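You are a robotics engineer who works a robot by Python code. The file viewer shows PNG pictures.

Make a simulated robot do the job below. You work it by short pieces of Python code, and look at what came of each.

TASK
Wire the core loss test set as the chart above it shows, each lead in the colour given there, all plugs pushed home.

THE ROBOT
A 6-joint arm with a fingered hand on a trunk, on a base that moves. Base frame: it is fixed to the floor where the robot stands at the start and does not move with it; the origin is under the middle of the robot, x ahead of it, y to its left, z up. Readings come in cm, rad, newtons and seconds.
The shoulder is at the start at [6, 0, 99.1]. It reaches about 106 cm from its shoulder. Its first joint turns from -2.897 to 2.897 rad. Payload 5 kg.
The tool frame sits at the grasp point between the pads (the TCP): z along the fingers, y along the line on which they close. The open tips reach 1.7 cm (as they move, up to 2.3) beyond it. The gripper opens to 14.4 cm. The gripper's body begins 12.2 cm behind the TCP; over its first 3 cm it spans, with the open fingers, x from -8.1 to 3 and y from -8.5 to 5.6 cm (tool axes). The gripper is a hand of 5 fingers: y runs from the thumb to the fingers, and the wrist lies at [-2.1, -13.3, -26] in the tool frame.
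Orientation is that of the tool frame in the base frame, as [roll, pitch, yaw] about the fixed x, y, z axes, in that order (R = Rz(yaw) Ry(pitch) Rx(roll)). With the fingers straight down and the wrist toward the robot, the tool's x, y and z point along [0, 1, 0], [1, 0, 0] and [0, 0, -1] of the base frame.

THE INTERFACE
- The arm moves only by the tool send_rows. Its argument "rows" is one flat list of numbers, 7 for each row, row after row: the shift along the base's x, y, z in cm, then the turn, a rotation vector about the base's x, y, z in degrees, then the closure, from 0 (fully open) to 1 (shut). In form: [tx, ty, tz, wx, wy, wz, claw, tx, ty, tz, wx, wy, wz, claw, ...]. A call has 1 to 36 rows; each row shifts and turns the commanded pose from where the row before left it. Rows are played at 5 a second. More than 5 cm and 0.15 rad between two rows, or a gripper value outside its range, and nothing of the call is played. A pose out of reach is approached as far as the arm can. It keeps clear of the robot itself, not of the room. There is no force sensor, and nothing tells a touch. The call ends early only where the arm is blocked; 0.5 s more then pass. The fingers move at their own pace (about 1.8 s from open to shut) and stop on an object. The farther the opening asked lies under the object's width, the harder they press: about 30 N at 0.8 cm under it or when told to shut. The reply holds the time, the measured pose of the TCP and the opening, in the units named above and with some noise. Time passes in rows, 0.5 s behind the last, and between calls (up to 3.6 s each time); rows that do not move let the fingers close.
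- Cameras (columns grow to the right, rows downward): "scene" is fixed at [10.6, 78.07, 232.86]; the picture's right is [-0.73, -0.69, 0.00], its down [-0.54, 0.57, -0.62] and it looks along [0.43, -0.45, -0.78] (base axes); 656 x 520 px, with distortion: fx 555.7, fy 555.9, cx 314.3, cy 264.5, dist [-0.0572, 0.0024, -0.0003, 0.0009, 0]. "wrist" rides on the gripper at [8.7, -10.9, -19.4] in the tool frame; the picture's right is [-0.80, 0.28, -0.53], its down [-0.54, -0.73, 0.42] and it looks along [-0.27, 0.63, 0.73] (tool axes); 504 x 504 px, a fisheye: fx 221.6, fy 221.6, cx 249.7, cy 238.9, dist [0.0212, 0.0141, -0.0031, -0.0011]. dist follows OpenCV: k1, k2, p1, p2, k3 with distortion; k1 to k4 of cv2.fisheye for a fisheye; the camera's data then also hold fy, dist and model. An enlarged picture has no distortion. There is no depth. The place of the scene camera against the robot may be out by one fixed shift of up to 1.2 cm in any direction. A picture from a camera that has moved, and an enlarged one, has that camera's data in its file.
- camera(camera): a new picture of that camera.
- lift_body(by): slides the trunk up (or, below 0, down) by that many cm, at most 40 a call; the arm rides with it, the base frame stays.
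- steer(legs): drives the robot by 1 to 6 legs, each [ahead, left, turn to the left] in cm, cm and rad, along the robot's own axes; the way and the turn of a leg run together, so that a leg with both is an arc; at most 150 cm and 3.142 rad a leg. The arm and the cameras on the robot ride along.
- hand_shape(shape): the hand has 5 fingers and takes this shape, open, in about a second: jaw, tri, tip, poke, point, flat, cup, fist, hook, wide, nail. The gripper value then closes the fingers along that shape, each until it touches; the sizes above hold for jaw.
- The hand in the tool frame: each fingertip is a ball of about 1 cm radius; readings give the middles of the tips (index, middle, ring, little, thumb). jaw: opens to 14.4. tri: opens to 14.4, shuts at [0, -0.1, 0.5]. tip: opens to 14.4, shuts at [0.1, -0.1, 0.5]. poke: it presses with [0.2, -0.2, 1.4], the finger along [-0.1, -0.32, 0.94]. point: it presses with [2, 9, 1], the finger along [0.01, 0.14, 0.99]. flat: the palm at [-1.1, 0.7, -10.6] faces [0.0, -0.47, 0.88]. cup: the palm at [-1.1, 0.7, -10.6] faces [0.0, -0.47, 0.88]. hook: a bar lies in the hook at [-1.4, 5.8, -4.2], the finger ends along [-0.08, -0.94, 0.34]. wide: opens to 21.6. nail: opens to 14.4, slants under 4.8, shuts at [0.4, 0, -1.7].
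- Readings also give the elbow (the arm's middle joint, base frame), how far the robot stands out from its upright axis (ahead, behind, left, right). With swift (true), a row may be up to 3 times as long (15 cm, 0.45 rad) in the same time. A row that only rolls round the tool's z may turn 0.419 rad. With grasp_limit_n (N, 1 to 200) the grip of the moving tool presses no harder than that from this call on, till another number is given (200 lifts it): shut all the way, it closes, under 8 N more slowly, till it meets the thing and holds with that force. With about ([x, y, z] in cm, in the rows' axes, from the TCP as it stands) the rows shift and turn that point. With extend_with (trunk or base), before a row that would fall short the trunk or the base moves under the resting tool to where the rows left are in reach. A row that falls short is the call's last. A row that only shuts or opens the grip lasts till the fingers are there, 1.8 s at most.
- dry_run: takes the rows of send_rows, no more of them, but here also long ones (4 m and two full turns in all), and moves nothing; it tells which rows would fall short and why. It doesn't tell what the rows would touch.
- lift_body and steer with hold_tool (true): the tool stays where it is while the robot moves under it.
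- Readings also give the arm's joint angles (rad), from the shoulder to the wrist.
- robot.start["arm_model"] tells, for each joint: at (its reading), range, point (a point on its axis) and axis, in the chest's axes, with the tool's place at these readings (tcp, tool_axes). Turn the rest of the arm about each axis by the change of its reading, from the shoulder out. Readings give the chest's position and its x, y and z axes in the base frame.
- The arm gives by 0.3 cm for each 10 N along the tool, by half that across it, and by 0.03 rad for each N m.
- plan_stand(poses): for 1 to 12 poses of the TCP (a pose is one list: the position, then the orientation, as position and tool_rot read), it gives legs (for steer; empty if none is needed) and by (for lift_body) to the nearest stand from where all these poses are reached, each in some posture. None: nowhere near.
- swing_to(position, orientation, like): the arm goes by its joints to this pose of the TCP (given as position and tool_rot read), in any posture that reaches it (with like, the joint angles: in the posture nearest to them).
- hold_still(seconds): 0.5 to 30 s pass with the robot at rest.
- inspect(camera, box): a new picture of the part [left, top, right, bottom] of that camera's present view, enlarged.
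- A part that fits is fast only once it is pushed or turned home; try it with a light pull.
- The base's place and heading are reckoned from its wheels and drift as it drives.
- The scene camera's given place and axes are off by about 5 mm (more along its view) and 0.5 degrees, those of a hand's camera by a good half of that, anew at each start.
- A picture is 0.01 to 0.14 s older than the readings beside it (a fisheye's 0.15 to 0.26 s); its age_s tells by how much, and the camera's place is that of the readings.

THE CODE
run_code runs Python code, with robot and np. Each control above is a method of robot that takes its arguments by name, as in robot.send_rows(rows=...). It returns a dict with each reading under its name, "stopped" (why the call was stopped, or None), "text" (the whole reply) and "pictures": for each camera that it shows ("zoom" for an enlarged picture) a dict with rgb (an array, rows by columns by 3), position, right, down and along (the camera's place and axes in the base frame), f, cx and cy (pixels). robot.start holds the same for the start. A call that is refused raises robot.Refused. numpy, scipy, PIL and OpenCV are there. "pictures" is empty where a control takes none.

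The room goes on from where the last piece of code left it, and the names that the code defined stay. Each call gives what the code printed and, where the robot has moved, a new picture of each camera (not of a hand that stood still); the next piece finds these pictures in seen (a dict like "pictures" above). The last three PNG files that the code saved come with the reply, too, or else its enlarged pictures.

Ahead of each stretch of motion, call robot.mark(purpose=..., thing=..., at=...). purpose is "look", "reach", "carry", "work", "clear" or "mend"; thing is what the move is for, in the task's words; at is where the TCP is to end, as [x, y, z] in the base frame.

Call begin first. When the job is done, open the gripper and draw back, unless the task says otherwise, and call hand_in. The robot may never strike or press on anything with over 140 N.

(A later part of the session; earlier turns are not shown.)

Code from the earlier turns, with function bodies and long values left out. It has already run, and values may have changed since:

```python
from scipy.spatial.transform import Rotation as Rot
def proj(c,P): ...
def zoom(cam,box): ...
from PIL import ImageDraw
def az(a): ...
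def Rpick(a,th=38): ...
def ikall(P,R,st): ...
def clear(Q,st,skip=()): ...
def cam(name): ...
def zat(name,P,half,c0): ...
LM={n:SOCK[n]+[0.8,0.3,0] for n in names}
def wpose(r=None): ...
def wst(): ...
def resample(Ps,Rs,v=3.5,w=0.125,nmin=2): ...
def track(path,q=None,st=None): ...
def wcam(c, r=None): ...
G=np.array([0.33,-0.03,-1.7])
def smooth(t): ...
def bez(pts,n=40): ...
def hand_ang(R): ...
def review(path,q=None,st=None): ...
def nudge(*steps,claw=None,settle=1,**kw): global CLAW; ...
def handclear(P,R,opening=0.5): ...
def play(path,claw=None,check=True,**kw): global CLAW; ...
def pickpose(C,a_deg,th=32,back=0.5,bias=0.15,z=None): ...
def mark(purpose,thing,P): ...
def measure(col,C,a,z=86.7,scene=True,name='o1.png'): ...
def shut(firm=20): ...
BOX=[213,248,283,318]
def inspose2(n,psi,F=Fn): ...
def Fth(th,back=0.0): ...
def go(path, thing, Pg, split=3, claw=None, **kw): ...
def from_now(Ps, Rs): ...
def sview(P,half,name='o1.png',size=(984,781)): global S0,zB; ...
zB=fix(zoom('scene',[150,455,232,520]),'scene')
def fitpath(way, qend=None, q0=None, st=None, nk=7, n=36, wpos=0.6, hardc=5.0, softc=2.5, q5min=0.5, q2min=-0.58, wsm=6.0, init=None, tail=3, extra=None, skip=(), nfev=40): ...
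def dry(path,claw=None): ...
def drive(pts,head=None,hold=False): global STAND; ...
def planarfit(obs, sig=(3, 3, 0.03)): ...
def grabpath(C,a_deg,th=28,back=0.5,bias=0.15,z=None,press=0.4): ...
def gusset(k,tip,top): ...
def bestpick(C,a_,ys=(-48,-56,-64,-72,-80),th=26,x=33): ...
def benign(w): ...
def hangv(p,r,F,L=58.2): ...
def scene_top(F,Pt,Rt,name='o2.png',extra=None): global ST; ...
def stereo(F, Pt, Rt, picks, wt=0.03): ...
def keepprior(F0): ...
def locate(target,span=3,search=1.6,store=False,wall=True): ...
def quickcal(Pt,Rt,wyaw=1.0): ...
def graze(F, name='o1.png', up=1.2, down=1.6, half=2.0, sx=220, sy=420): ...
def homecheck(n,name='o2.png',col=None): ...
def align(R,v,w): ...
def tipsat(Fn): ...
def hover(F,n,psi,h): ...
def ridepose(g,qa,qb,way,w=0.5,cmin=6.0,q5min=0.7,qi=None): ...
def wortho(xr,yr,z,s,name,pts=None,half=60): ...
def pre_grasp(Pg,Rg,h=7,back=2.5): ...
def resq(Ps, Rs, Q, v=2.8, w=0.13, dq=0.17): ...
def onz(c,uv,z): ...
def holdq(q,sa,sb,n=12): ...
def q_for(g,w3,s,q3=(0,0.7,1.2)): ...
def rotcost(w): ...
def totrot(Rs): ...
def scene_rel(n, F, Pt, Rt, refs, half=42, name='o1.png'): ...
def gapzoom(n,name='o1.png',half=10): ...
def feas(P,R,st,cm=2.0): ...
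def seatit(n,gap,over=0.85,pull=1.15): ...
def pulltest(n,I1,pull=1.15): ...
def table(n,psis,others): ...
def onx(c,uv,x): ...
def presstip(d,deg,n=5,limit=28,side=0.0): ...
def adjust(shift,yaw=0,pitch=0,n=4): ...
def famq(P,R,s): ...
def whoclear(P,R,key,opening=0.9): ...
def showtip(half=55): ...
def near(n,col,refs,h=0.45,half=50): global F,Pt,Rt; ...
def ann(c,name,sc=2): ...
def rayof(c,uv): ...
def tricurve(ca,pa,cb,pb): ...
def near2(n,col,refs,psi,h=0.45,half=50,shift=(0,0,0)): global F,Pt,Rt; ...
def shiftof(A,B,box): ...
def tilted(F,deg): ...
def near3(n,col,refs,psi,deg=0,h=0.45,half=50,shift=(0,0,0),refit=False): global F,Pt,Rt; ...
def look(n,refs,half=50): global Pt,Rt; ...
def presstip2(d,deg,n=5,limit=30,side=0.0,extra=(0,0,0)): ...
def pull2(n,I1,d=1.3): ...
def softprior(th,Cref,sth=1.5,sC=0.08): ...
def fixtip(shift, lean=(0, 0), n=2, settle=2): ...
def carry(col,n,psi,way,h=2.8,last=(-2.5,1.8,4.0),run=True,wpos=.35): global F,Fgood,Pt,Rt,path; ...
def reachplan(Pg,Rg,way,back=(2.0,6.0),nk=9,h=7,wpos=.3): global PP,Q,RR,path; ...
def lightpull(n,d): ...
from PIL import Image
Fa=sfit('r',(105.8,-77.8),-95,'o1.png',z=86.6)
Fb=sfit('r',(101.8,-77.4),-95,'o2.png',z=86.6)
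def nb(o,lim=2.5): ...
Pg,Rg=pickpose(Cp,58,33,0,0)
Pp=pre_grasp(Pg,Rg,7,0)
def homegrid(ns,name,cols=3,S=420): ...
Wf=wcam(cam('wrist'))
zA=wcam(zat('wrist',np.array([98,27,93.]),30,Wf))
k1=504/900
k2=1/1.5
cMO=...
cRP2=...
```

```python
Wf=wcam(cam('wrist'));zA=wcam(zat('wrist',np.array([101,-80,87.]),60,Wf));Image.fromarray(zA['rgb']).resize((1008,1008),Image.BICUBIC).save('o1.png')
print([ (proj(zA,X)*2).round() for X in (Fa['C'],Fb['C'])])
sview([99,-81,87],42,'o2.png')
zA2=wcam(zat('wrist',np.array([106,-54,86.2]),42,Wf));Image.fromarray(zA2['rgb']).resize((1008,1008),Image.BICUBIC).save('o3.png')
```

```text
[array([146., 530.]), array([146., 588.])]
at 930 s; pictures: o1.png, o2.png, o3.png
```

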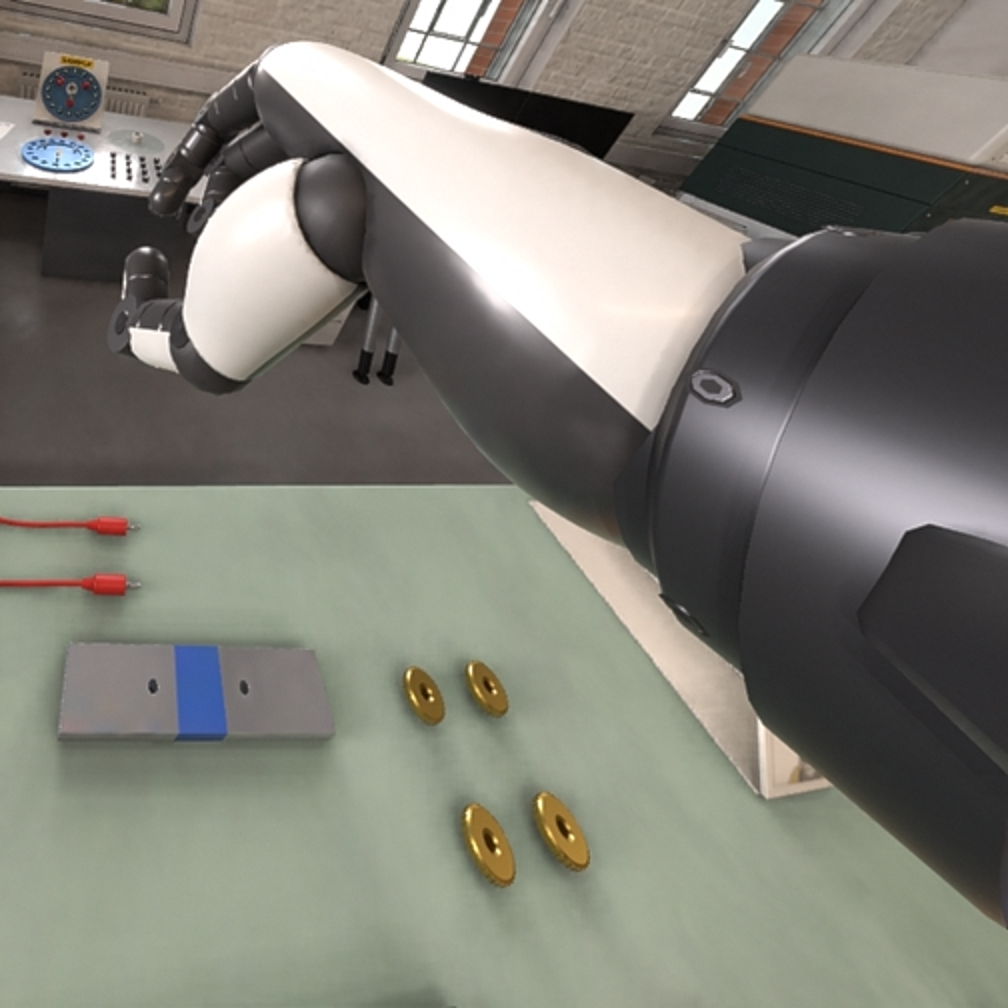

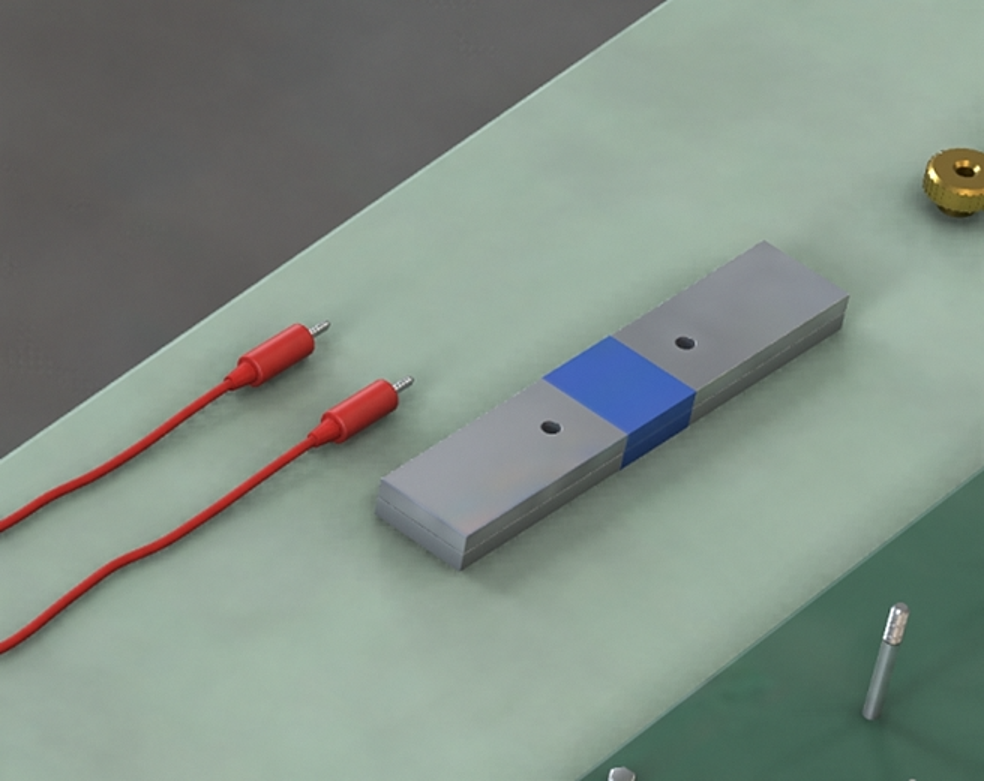

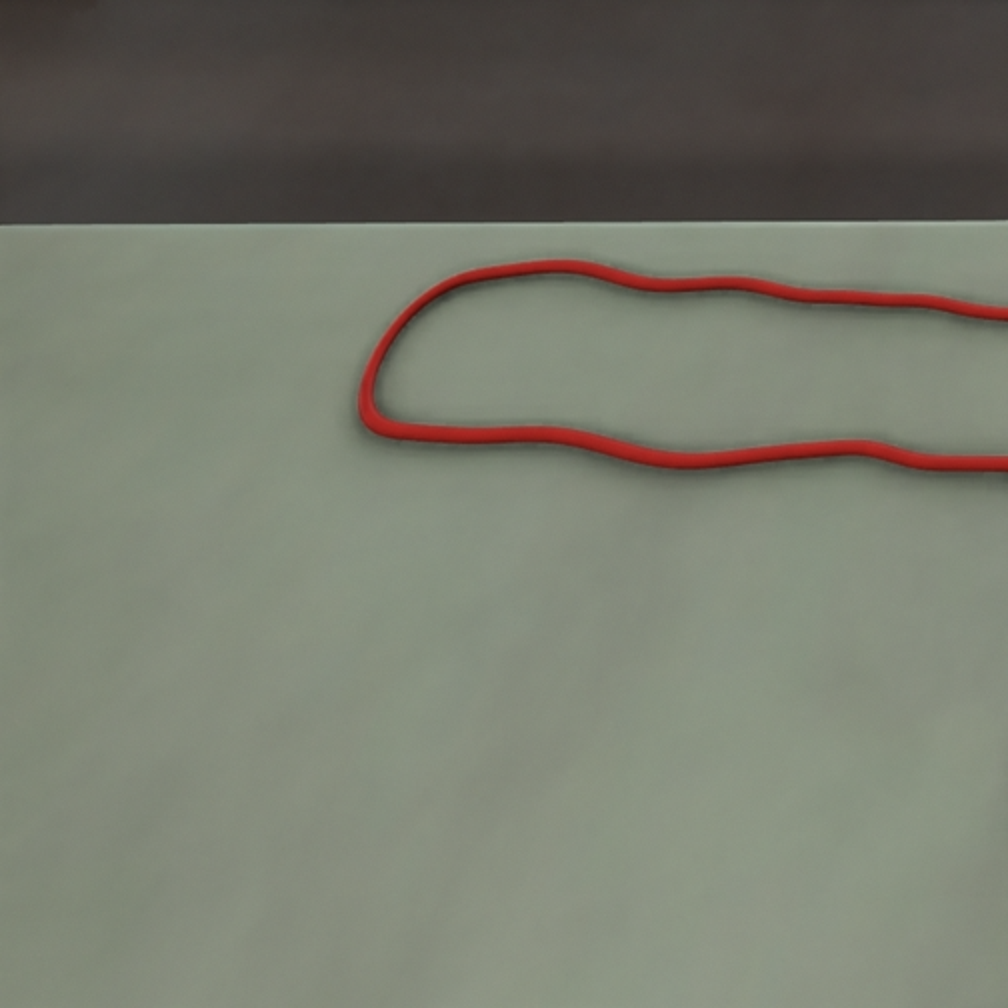

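```python
def atz(c,px,z):
    o,d=rayof(c,np.array(px,float));return o+d*(z-o[2])/d[2]
H1=atz(zB,np.array([550,427])/1.5,88.4);H2=atz(zB,np.array([684.5,343])/1.5,88.4);print(H1,H2,atz(zB,np.array([460,568])/1.5,86),atz(zB,np.array([465,538])/1.5,88.4))
ob=[(X,*rayof(zA,np.array(p)/2)) for X,p in((Fa['C'],(113,526)),(Fb['C'],(110,584.5)),(H1,(153,686)),(H2,(244,687.5)))]
ob.append((np.array([106.6,-49.3,86.2]),*rayof(zA2,np.array([378,360])/2)))
planarfit(ob);print(np.round(wst(),3))
st=wst();print(famq(Pg,Rg,st),famq(Pp,Rg,st))
for C_,a_ in (((93.5,-63),243),((93.5,-62),243),((93,-63),240),((94,-63),245)):
    P,R=pickpose(np.array([*C_,86.6]),a_,30,0.6,0.1);o,_=handclear(P,R,1.0)
    P2,R2=pickpose(np.array([*C_,86.6])-0.6*az(a_),a_-180,27,0.0,0.1);o2,_=handclear(P2,R2,1.0)
    print(C_,a_,famq(P,R,st),nb(o),'| rev',famq(P2,R2,st),nb(o2))
P,R=inspose2('CP2',238,Fth(25,.15));print(famq(P,R,st))
```

```text
[ 95.43 -79.48  88.4 ] [ 94.72 -86.41  88.4 ] [ 94.65 -73.9   86.  ] [ 94.08 -72.77  88.4 ]
planar [-0.01 -0.72 -0.03] sd [0.08 0.25 0.  ] cost 13.3
stand 14 [ 2.36 -8.06 -0.1   0.    0.   -0.1 ] [ 33.67 -59.17 116.04  -0.01]
[ 33.67 -59.17 116.04  -0.01]
[([-1.01, -0.5, 1.67], 0.75, 7.5)] [([-1.28, -0.46, 1.94], 0.72, 14.0)]
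(93.5, -63) 243 [([-2.28, -2.4, 1.61], 0.46, 12.0)] {} | rev [([-0.36, -0.54, 1.07], 0.25, 3.8)] {'bar2': 2.2, 'bar3': 0.8}
(93.5, -62) 243 [([-2.27, -2.4, 1.63], 0.46, 12.7)] {} | rev [([-0.32, -0.54, 1.04], 0.24, 4.0)] {'bar2': 2.5, 'bar3': 0.8}
(93, -63) 240 [([-2.26, -2.39, 1.64], 0.48, 11.8)] {'bar3': 2.4} | rev [([-0.23, -0.55, 1.01], 0.22, 3.4)] {'bar3': 0.4}
(94, -63) 245 [([-2.29, -2.42, 1.6], 0.45, 12.3)] {} | rev [([-0.44, -0.54, 1.11], 0.27, 3.9)] {'bar2': 1.9, 'bar3': 1.3}
[([-1.25, -1.38, -0.12], 1.07, 7.4)]
at 930 s; pictures: none, as the robot has not moved
```

```python
Pp=pre_grasp(Pg,Rg,6,0);qe=[q for q in ikall(Pp,Rg,st) if q[4]<0 and q[2]>0.4][0]
P,R=wpose();g0=P+R@G;g1=Pp+Rg@G
Ps,Rs,Q=fitpath([(g0+g1)/2+[0.3,-0.5,0]],qe,nk=6,q5min=.4,wpos=.3,extra=rotcost(12))
path=resq(*from_now(Ps,Rs),Q,v=3.0,dq=.19);print(len(path));ok=review(path) and dry(path,0.845)
if ok:
    go(path,'red lead',Pg,claw=0.845)
    Fm=measure('r',Fa['C'],az(-95.3),86.55,scene=False,name='o1.png')
    Fm2=measure('r',Fb['C'],az(-95.3),86.55,scene=False,name='o2.png')
```

```text
cost 1.3 pos err 0.0
12
ok True 12 / 12 qend [ 0.46  0.63  1.84 -1.23 -0.46  1.89] min|q5| 0.46 maxstep [0.   0.06 0.03 0.01 0.01 0.02] lim 0.55 {'bench': 6.2, 'bar2': 5.0}
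t 933.2 stop None pos [112.75, -67.42, 91.73] rot [-3.14, -0.579, 1.104] w 2.36 tips [0.33, 2.19, -1.63] [0.29, -2.38, -1.78] q [ 0.46  0.63  1.85 -1.22 -0.47  1.89] st [ 39.09 -56.81 116.16   0.08]
  err [ 0.   -0.08 -0.24] [ 3. -0. -3.] rows 13
r C [105.69 -77.87  86.55] a [-0.13 -0.99 -0.  ] az -97.7 [27] [0.41]
r C [101.84 -77.44  86.55] a [-0.09 -1.    0.  ] az -95.3 [0] []
at 933 s; pictures: scene, wrist, o1.png, o2.png
```

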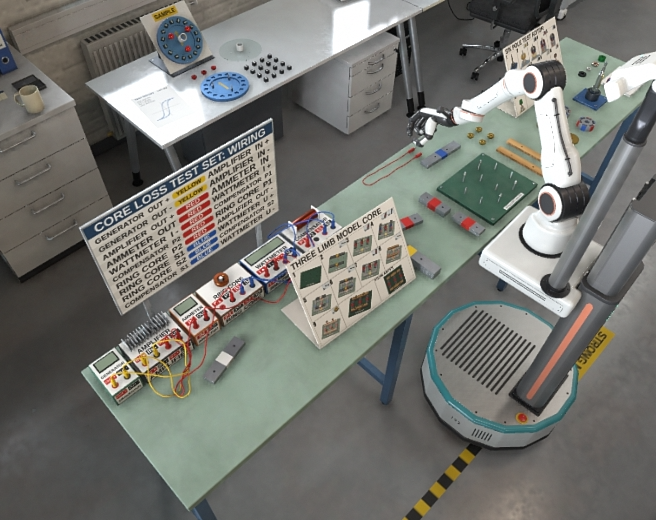

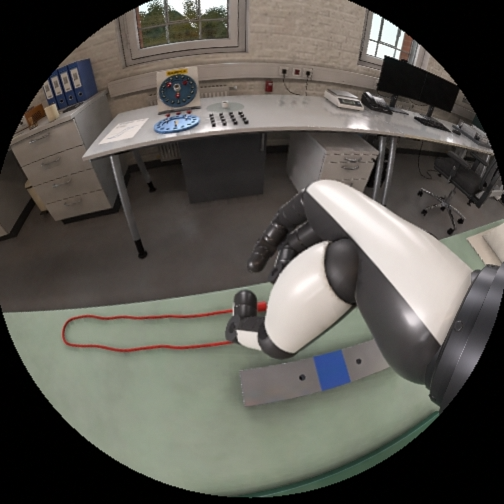

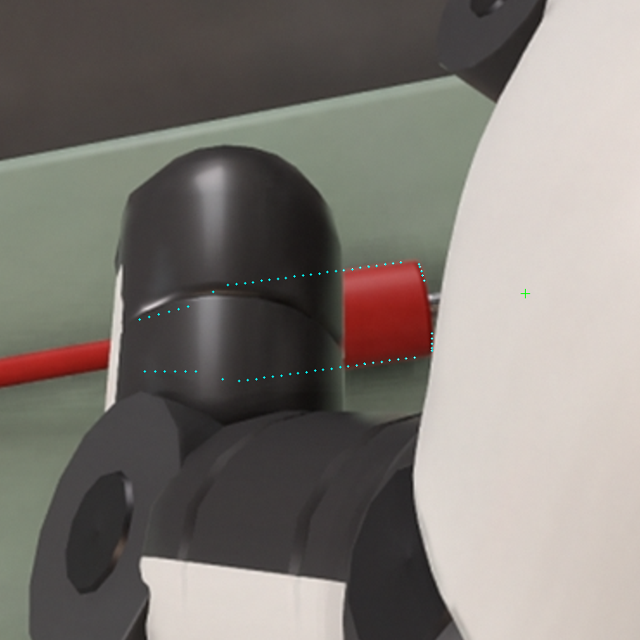

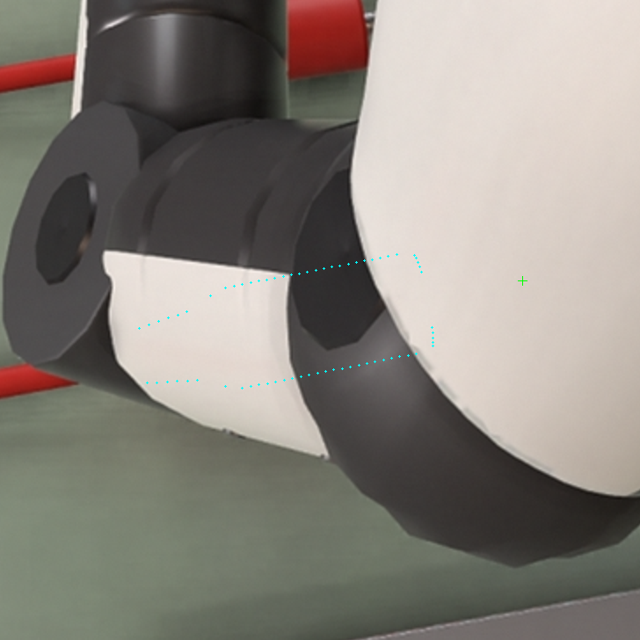

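```python
Ca=np.array([105.74,-77.84,86.6]);Cp=Ca-0.55*az(-95.3)
mark('reach','red lead',pickpose(Cp,58,33,0,-.05)[0])
play(grabpath(Cp,58,33,0,-.05,press=0.45),0.835)
P,R=wpose();print(P+R@G)
sview([104.5,-77,87],27,'o1.png');Z=zoom('wrist',BOX);Image.fromarray(Z['rgb']).resize((800,800),Image.BICUBIC).save('o2.png')
```

```text
t 935.0 stop None pos [112.76, -67.54, 85.77] rot [-3.14, -0.575, 1.106] w 2.33 tips [0.33, 2.19, -1.63] [0.42, -2.36, -1.77] q [ 0.46  0.76  1.82 -1.   -0.51  1.66] st [ 39.08 -56.8  116.16   0.08]
  err [ 0.01 -0.09  0.25] [ 0.  2. -1.] rows 6
[105.82 -77.41  87.27]
at 936 s; pictures: scene, wrist, o1.png, o2.png
```

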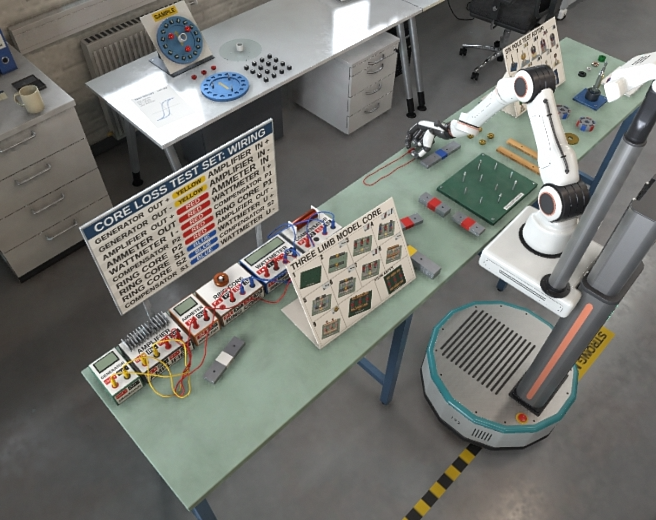

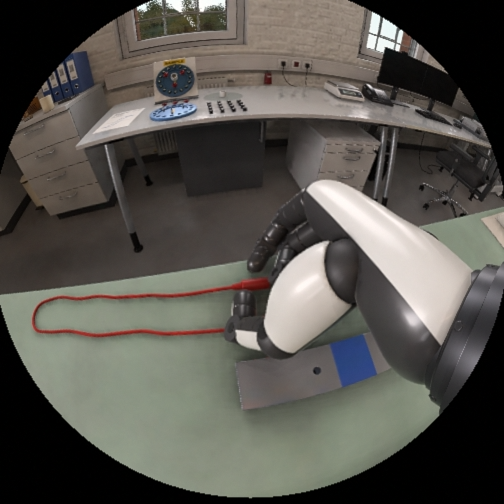

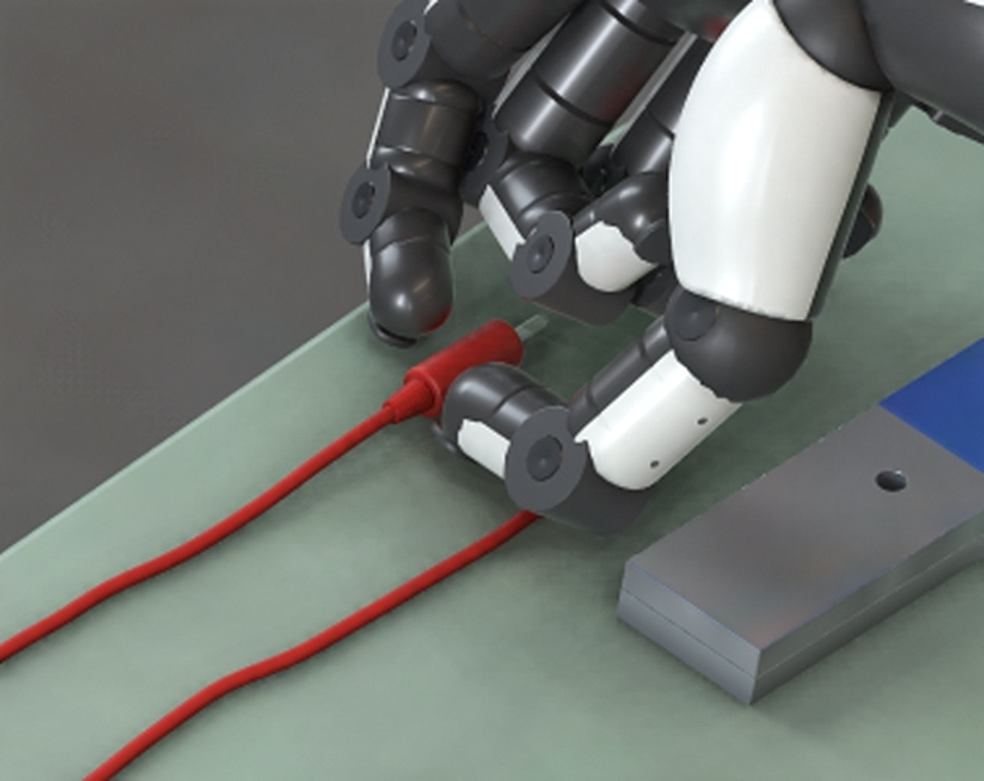

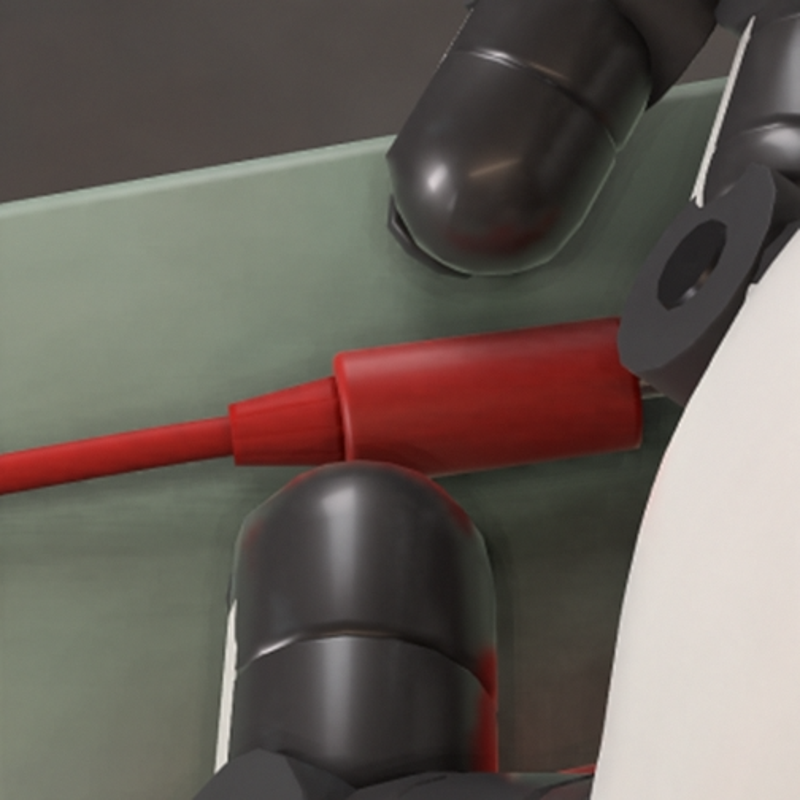

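```python
shut(15)
sview([104.5,-77,87],27,'o1.png');Z=zoom('wrist',BOX);Image.fromarray(Z['rgb']).resize((800,800),Image.BICUBIC).save('o2.png')
```

```text
t 936.9 stop None pos [112.68, -67.61, 85.7] rot [-3.141, -0.575, 1.109] w 0.7 tips [0.52, 1.07, -1.68] [0.43, -1.67, -1.77] q [ 0.46  0.76  1.82 -1.01 -0.5   1.67] st [ 39.08 -56.8  116.16   0.08]
t 938.0 stop None pos [112.67, -67.64, 85.73] rot [-3.141, -0.572, 1.11] w 0.23 tips [0.47, 1.03, -1.51] [0.44, -1.58, -1.8] q [ 0.46  0.76  1.82 -1.01 -0.5   1.67] st [ 39.07 -56.8  116.16   0.08]
at 938 s; pictures: scene, wrist, o1.png, o2.png
```

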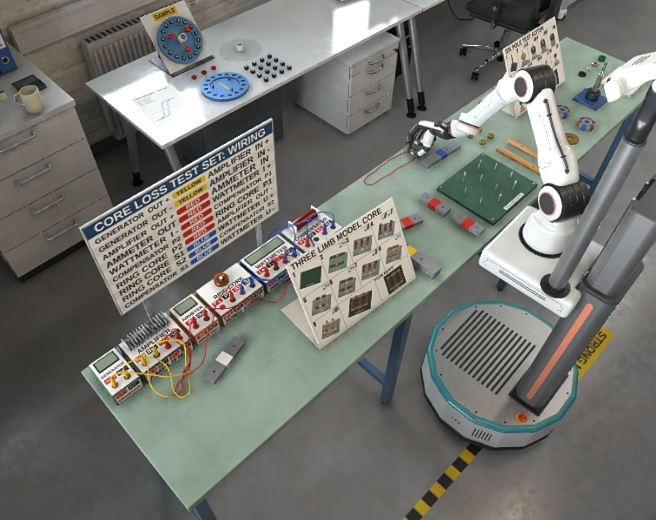

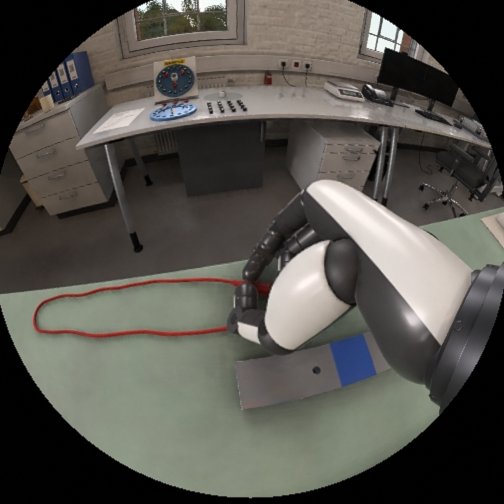

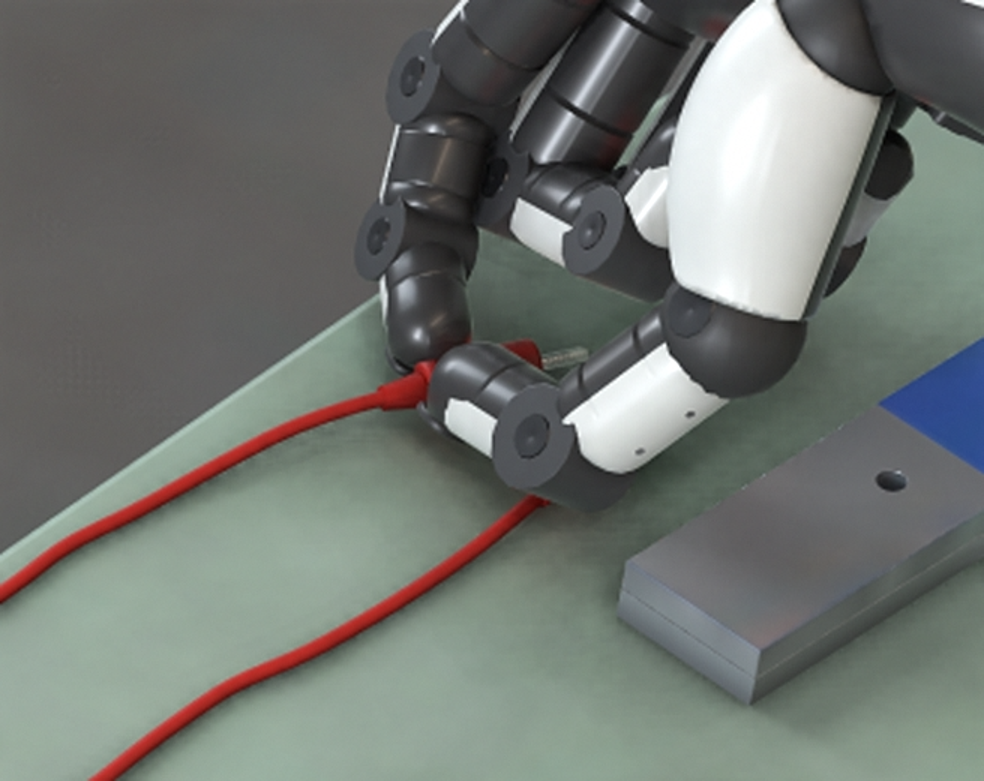

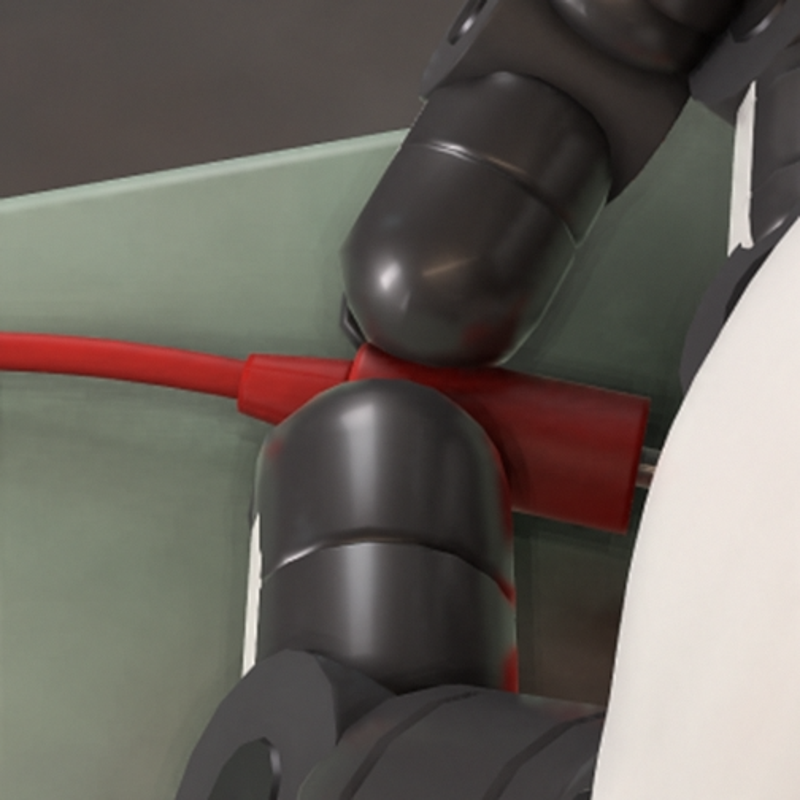

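```python
Cs=np.array([93.8,-62.8,86.6]);As=243
mark('carry','red lead',pickpose(Cs-0.8*az(As),As-180,29,0,0)[0])
nudge(*[[-.1,0,.8]]*4,claw=1.0)
sview([104.5,-77,88],27,'o1.png');Z=zoom('wrist',BOX);Image.fromarray(Z['rgb']).resize((800,800),Image.BICUBIC).save('o2.png')
```

```text
t 939.4 stop None pos [112.3, -67.56, 88.87] rot [3.141, -0.575, 1.11] w 0.28 tips [0.47, 1.03, -1.51] [0.44, -1.58, -1.8] q [ 0.46  0.68  1.85 -1.1  -0.49  1.76] st [ 39.09 -56.81 116.16   0.08]
at 939 s; pictures: scene, wrist, o1.png, o2.png
```

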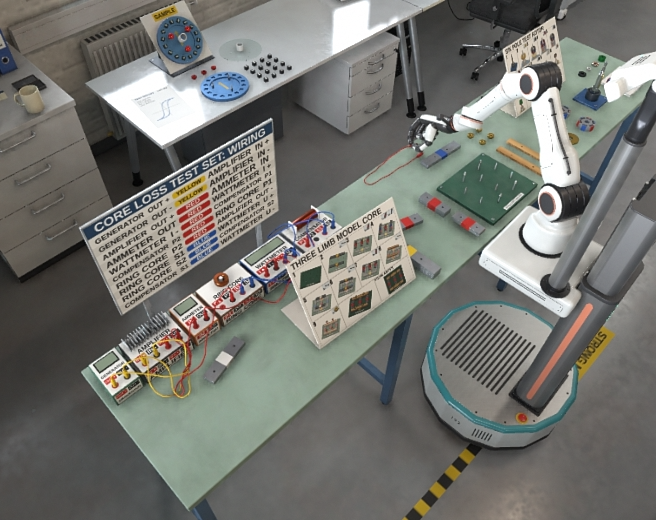

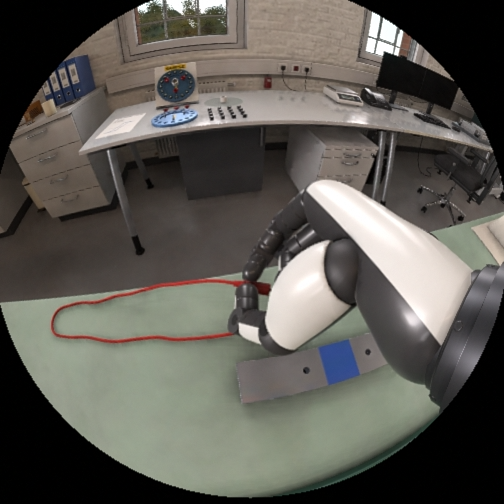

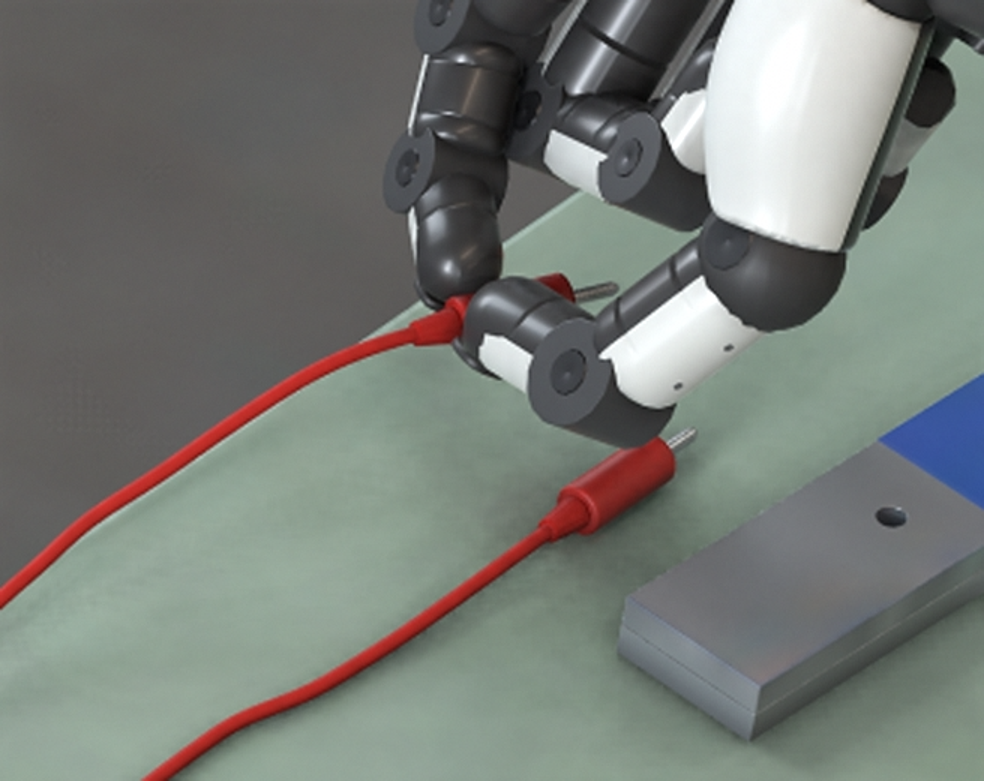

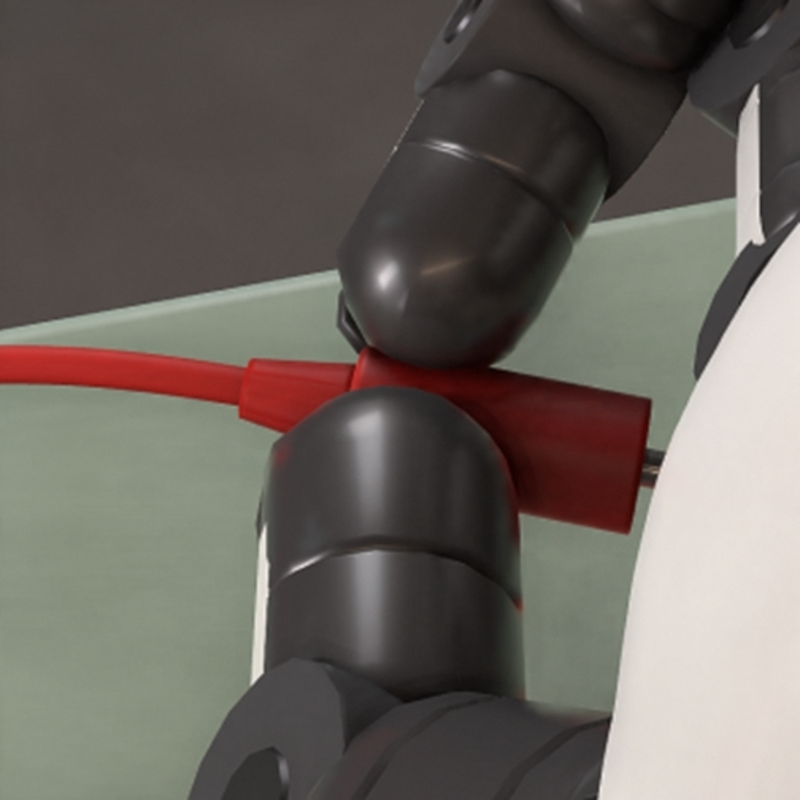

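```python
P,R=wpose();g=P+R@G
Fw=measure('r',g+0.7*az(240)-[0,0,.7],az(241),None,scene=True,name='o1.png')
Cin=R.T@(Fw['C']-P);ain=R.T@Fw['a'];print(Cin,ain,np.degrees(np.arcsin(Fw['a'][2])),Fw['C']-g)
```

```text
r C [104.88 -77.76  89.8 ] a [-0.48 -0.88  0.03] az -118.7 [41, 24] [0.39, 0.39]
[-0.46 -0.23 -1.54] [-0.82  0.06 -0.57] 1.9183024634792898 [-0.48 -0.38 -0.57]
at 939 s; pictures: o1.png
```

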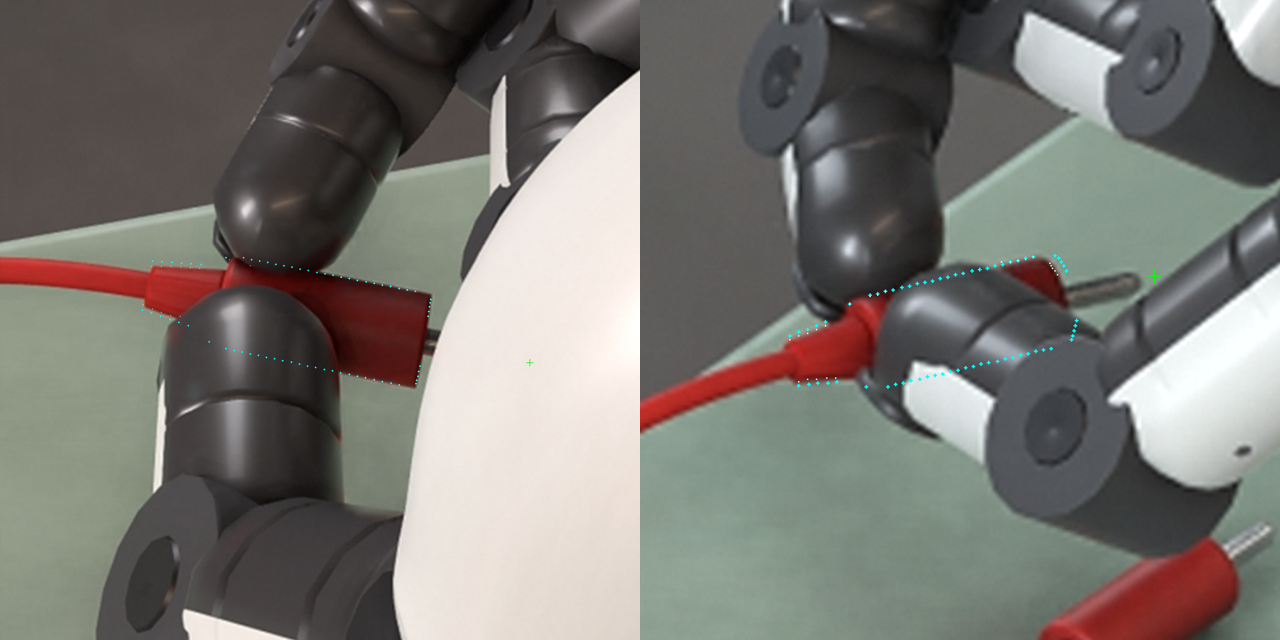

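```python
Cs=np.array([94.0,-62.8,86.65]);Rs_=Rpick(59,29);Pd=Cs-Rs_@Cin;gd=Pd+Rs_@G;Pd[2]+=87.3-gd[2];gd=Pd+Rs_@G;print(gd,famq(Pd,Rs_,wst()),nb(handclear(Pd,Rs_,0.9)[0]))
P,R=wpose();g=P+R@G
gs=bez([g,g+[-3,0.3,4],np.array([93.5,-73,96.5]),gd+[-.3,-1.5,5],gd],40);rv=Rot.from_matrix(Rs_@R.T).as_rotvec()
Rs=[Rot.from_rotvec(smooth(t)*rv).as_matrix()@R for t in np.linspace(0,1,40)];Ps=[g_-r@G for g_,r in zip(gs,Rs)]
path=resample(*from_now(Ps,Rs),v=2.2,w=0.1);ok=review(path) and dry(path,1.0);print(np.round([p+r@G for p,r in path],1))
Q_,_=track(path);c_=clear(Q_,wst());print({k:round(float(v.min()),1) for k,v in c_.items() if v.min()<4})
```

```text
[ 94.49 -62.38  87.3 ] [([-0.24, -0.58, 1.06], 0.24, 3.5)] {'bar2': 1.7, 'bar3': 1.6}
ok True 13 / 13 qend [ 0.21  0.51  2.32 -0.24 -0.58  1.06] min|q5| 0.47 maxstep [0.05 0.06 0.07 0.14 0.03 0.11] lim 0.24 {'bench': 0.1, 'bar2': 1.7, 'bar3': 2.2, 'plate': 3.5, 'top': 2.2, 'plate0': 5.0}
[[105.  -77.3  90.8]
 [103.7 -77.   91.9]
 [101.9 -76.2  93. ]
 [100.1 -75.   93.7]
 [ 98.4 -73.5  94.1]
 [ 97.  -71.8  94. ]
 [ 95.8 -69.8  93.6]
 [ 95.  -67.8  92.8]
 [ 94.6 -65.9  91.6]
 [ 94.4 -64.2  90.2]
 [ 94.4 -63.   88.7]
 [ 94.5 -62.5  87.7]
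 [ 94.5 -62.4  87.3]]
{'bench': 0.1, 'bar2': 1.7, 'bar3': 2.2, 'plate': 3.5, 'top': 2.2}
at 939 s; pictures: scene, wrist
```

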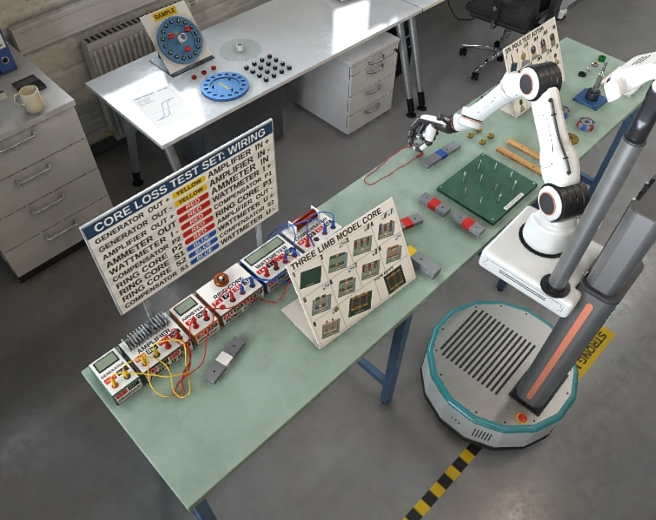

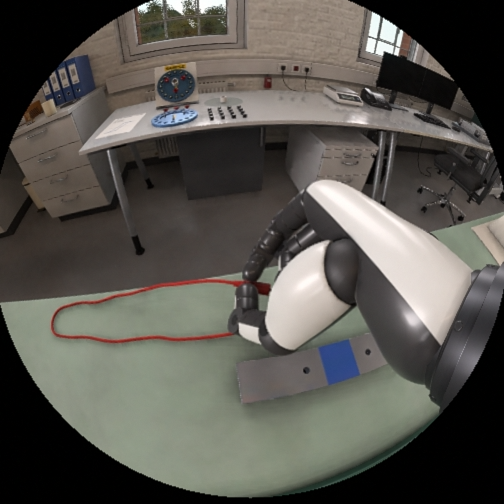

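```python
mark('carry','red lead',Pd)
play(path+[path[-1]],1.0)
sview([99,-60,87],55,'o1.png')
```

```text
t 942.4 stop None pos [99.96, -53.62, 85.73] rot [-3.141, -0.509, 1.129] w 0.24 tips [0.47, 1.03, -1.51] [0.47, -1.42, -1.79] q [ 0.21  0.5   2.32 -0.25 -0.58  1.06] st [ 39.05 -56.76 116.16   0.08]
  err [-0.02  0.14 -0.03] [ 3. -1.  4.] rows 14
at 942 s; pictures: scene, wrist, o1.png
```

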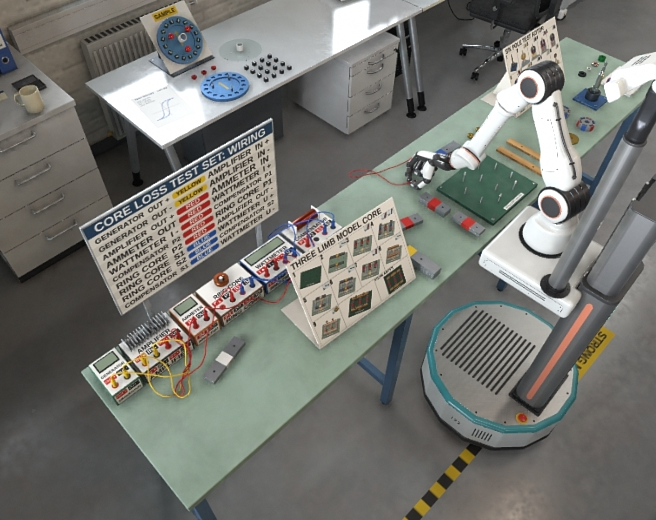

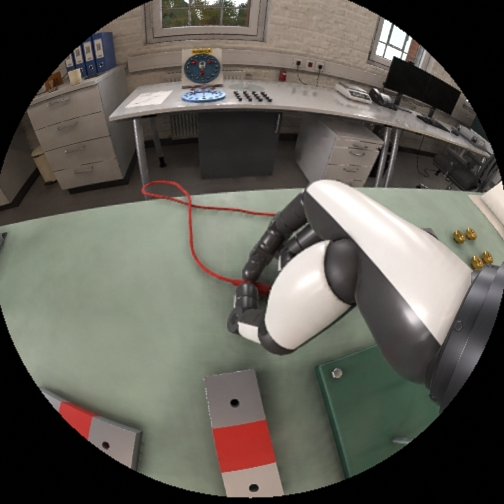

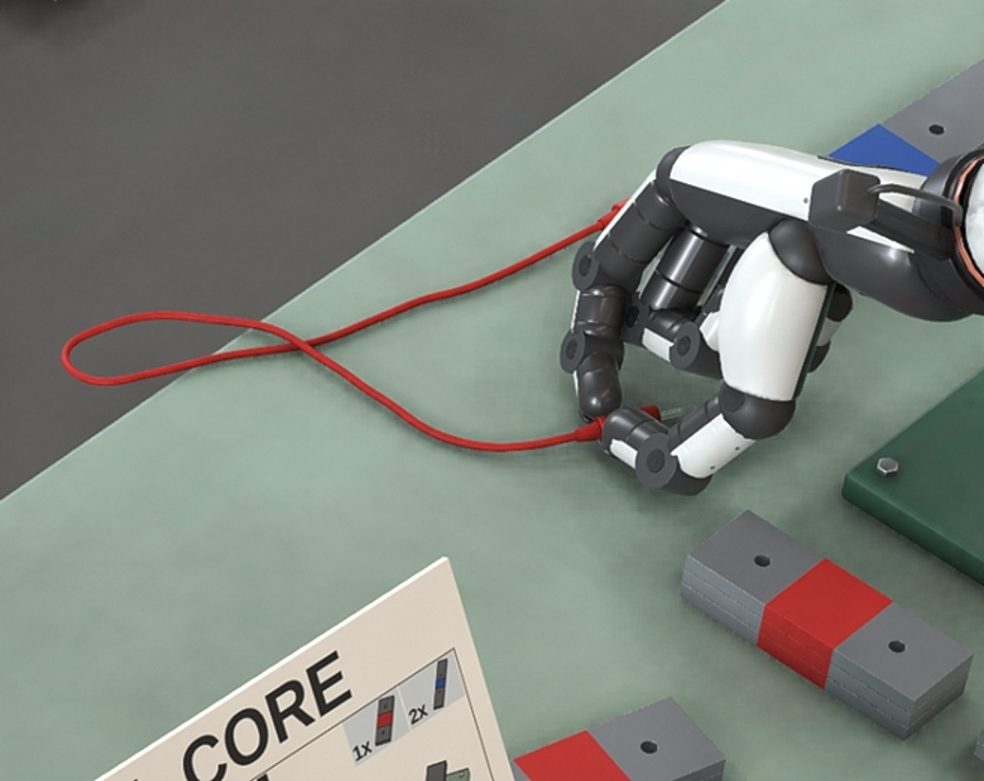

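```python
Cg=np.array([93.9,-62.6,86.6]);Pg,Rg=pickpose(Cg,237,30,0.6,0.1)
ok=reachplan(Pg,Rg,[np.array([0,0,3.0]),np.array([94.5,-62,98.5])],back=(0.0,4.0))
print(ok,Q[::10].round(2));print(np.round([hand_ang(r) for p,r in path[::3]]))
```

```text
cost 46.5 pos err 0.3
31
ok True 31 / 31 qend [-0.06  1.21  0.71 -1.94 -2.74  1.98] min|q5| 0.51 maxstep [0.04 0.06 0.08 0.17 0.1  0.08] lim 0.13 {'bench': 0.8, 'bar2': 2.3, 'bar3': 2.5, 'plate': 4.1, 'top': 2.8, 'plate0': 5.1}
[[ 94.5 -62.2  87.9]
 [ 94.6 -62.2  91.6]
 [ 94.5 -62.1  92.8]
 [ 94.5 -62.2  94.3]
 [ 94.5 -62.2  96. ]
 [ 94.4 -62.1  97.6]
 [ 94.5 -62.   98.4]
 [ 94.5 -61.8  98.2]
 [ 94.6 -61.4  97. ]
 [ 94.8 -61.1  95.4]
 [ 95.2 -60.9  94.5]]
True [[ 0.21  0.39  2.34 -0.36 -0.48  1.13]
 [ 0.33  0.44  2.27 -0.87 -0.66  1.36]
 [ 0.41  0.5   2.11 -1.29 -0.87  1.56]
 [ 0.43  0.58  1.9  -1.59 -1.11  1.72]
 [ 0.4   0.67  1.66 -1.77 -1.39  1.85]
 [ 0.33  0.77  1.41 -1.86 -1.68  1.94]
 [ 0.25  0.89  1.18 -1.9  -1.97  1.98]
 [ 0.15  1.    0.98 -1.92 -2.25  2.  ]
 [ 0.04  1.12  0.82 -1.93 -2.51  2.  ]]
[[ 59.  29.]
 [ 68.  29.]
 [ 87.  29.]
 [108.  27.]
 [128.  25.]
 [148.  23.]
 [168.  22.]
 [188.  23.]
 [207.  25.]
 [227.  28.]
 [237.  30.]]
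at 942 s; pictures: scene, wrist
```

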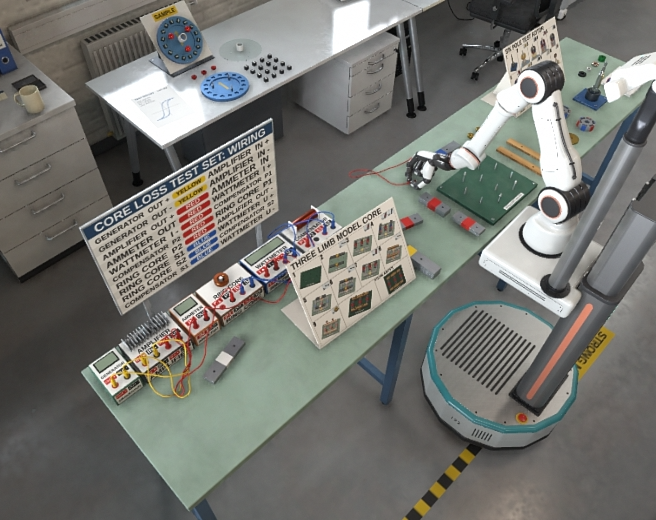

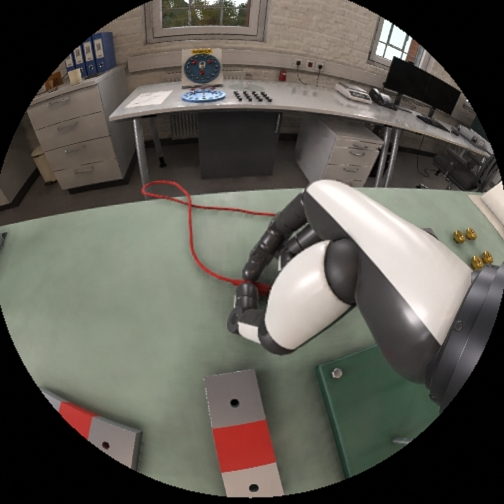

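```python
P,R=wpose();mark('clear','red lead',P+[0,0,4]);nudge([0,0,0],claw=0.845,settle=0)
sview([95,-62,87],27,'o1.png')
Fm=measure('r',np.array([94,-62.7,86.6]),az(240),86.55,scene=False,name='o2.png')
```

```text
t 944.1 stop None pos [99.96, -53.59, 85.72] rot [-3.138, -0.5, 1.126] w 2.28 tips [0.4, 2.21, -1.44] [0.27, -2.32, -1.72] q [ 0.2   0.5   2.32 -0.24 -0.56  1.05] st [ 38.9  -56.9  116.17   0.08]
r C [ 56.66 -79.41  86.55] a [-0.92 -0.4   0.  ] az -156.4 [0] []
at 944 s; pictures: scene, wrist, o1.png, o2.png
```

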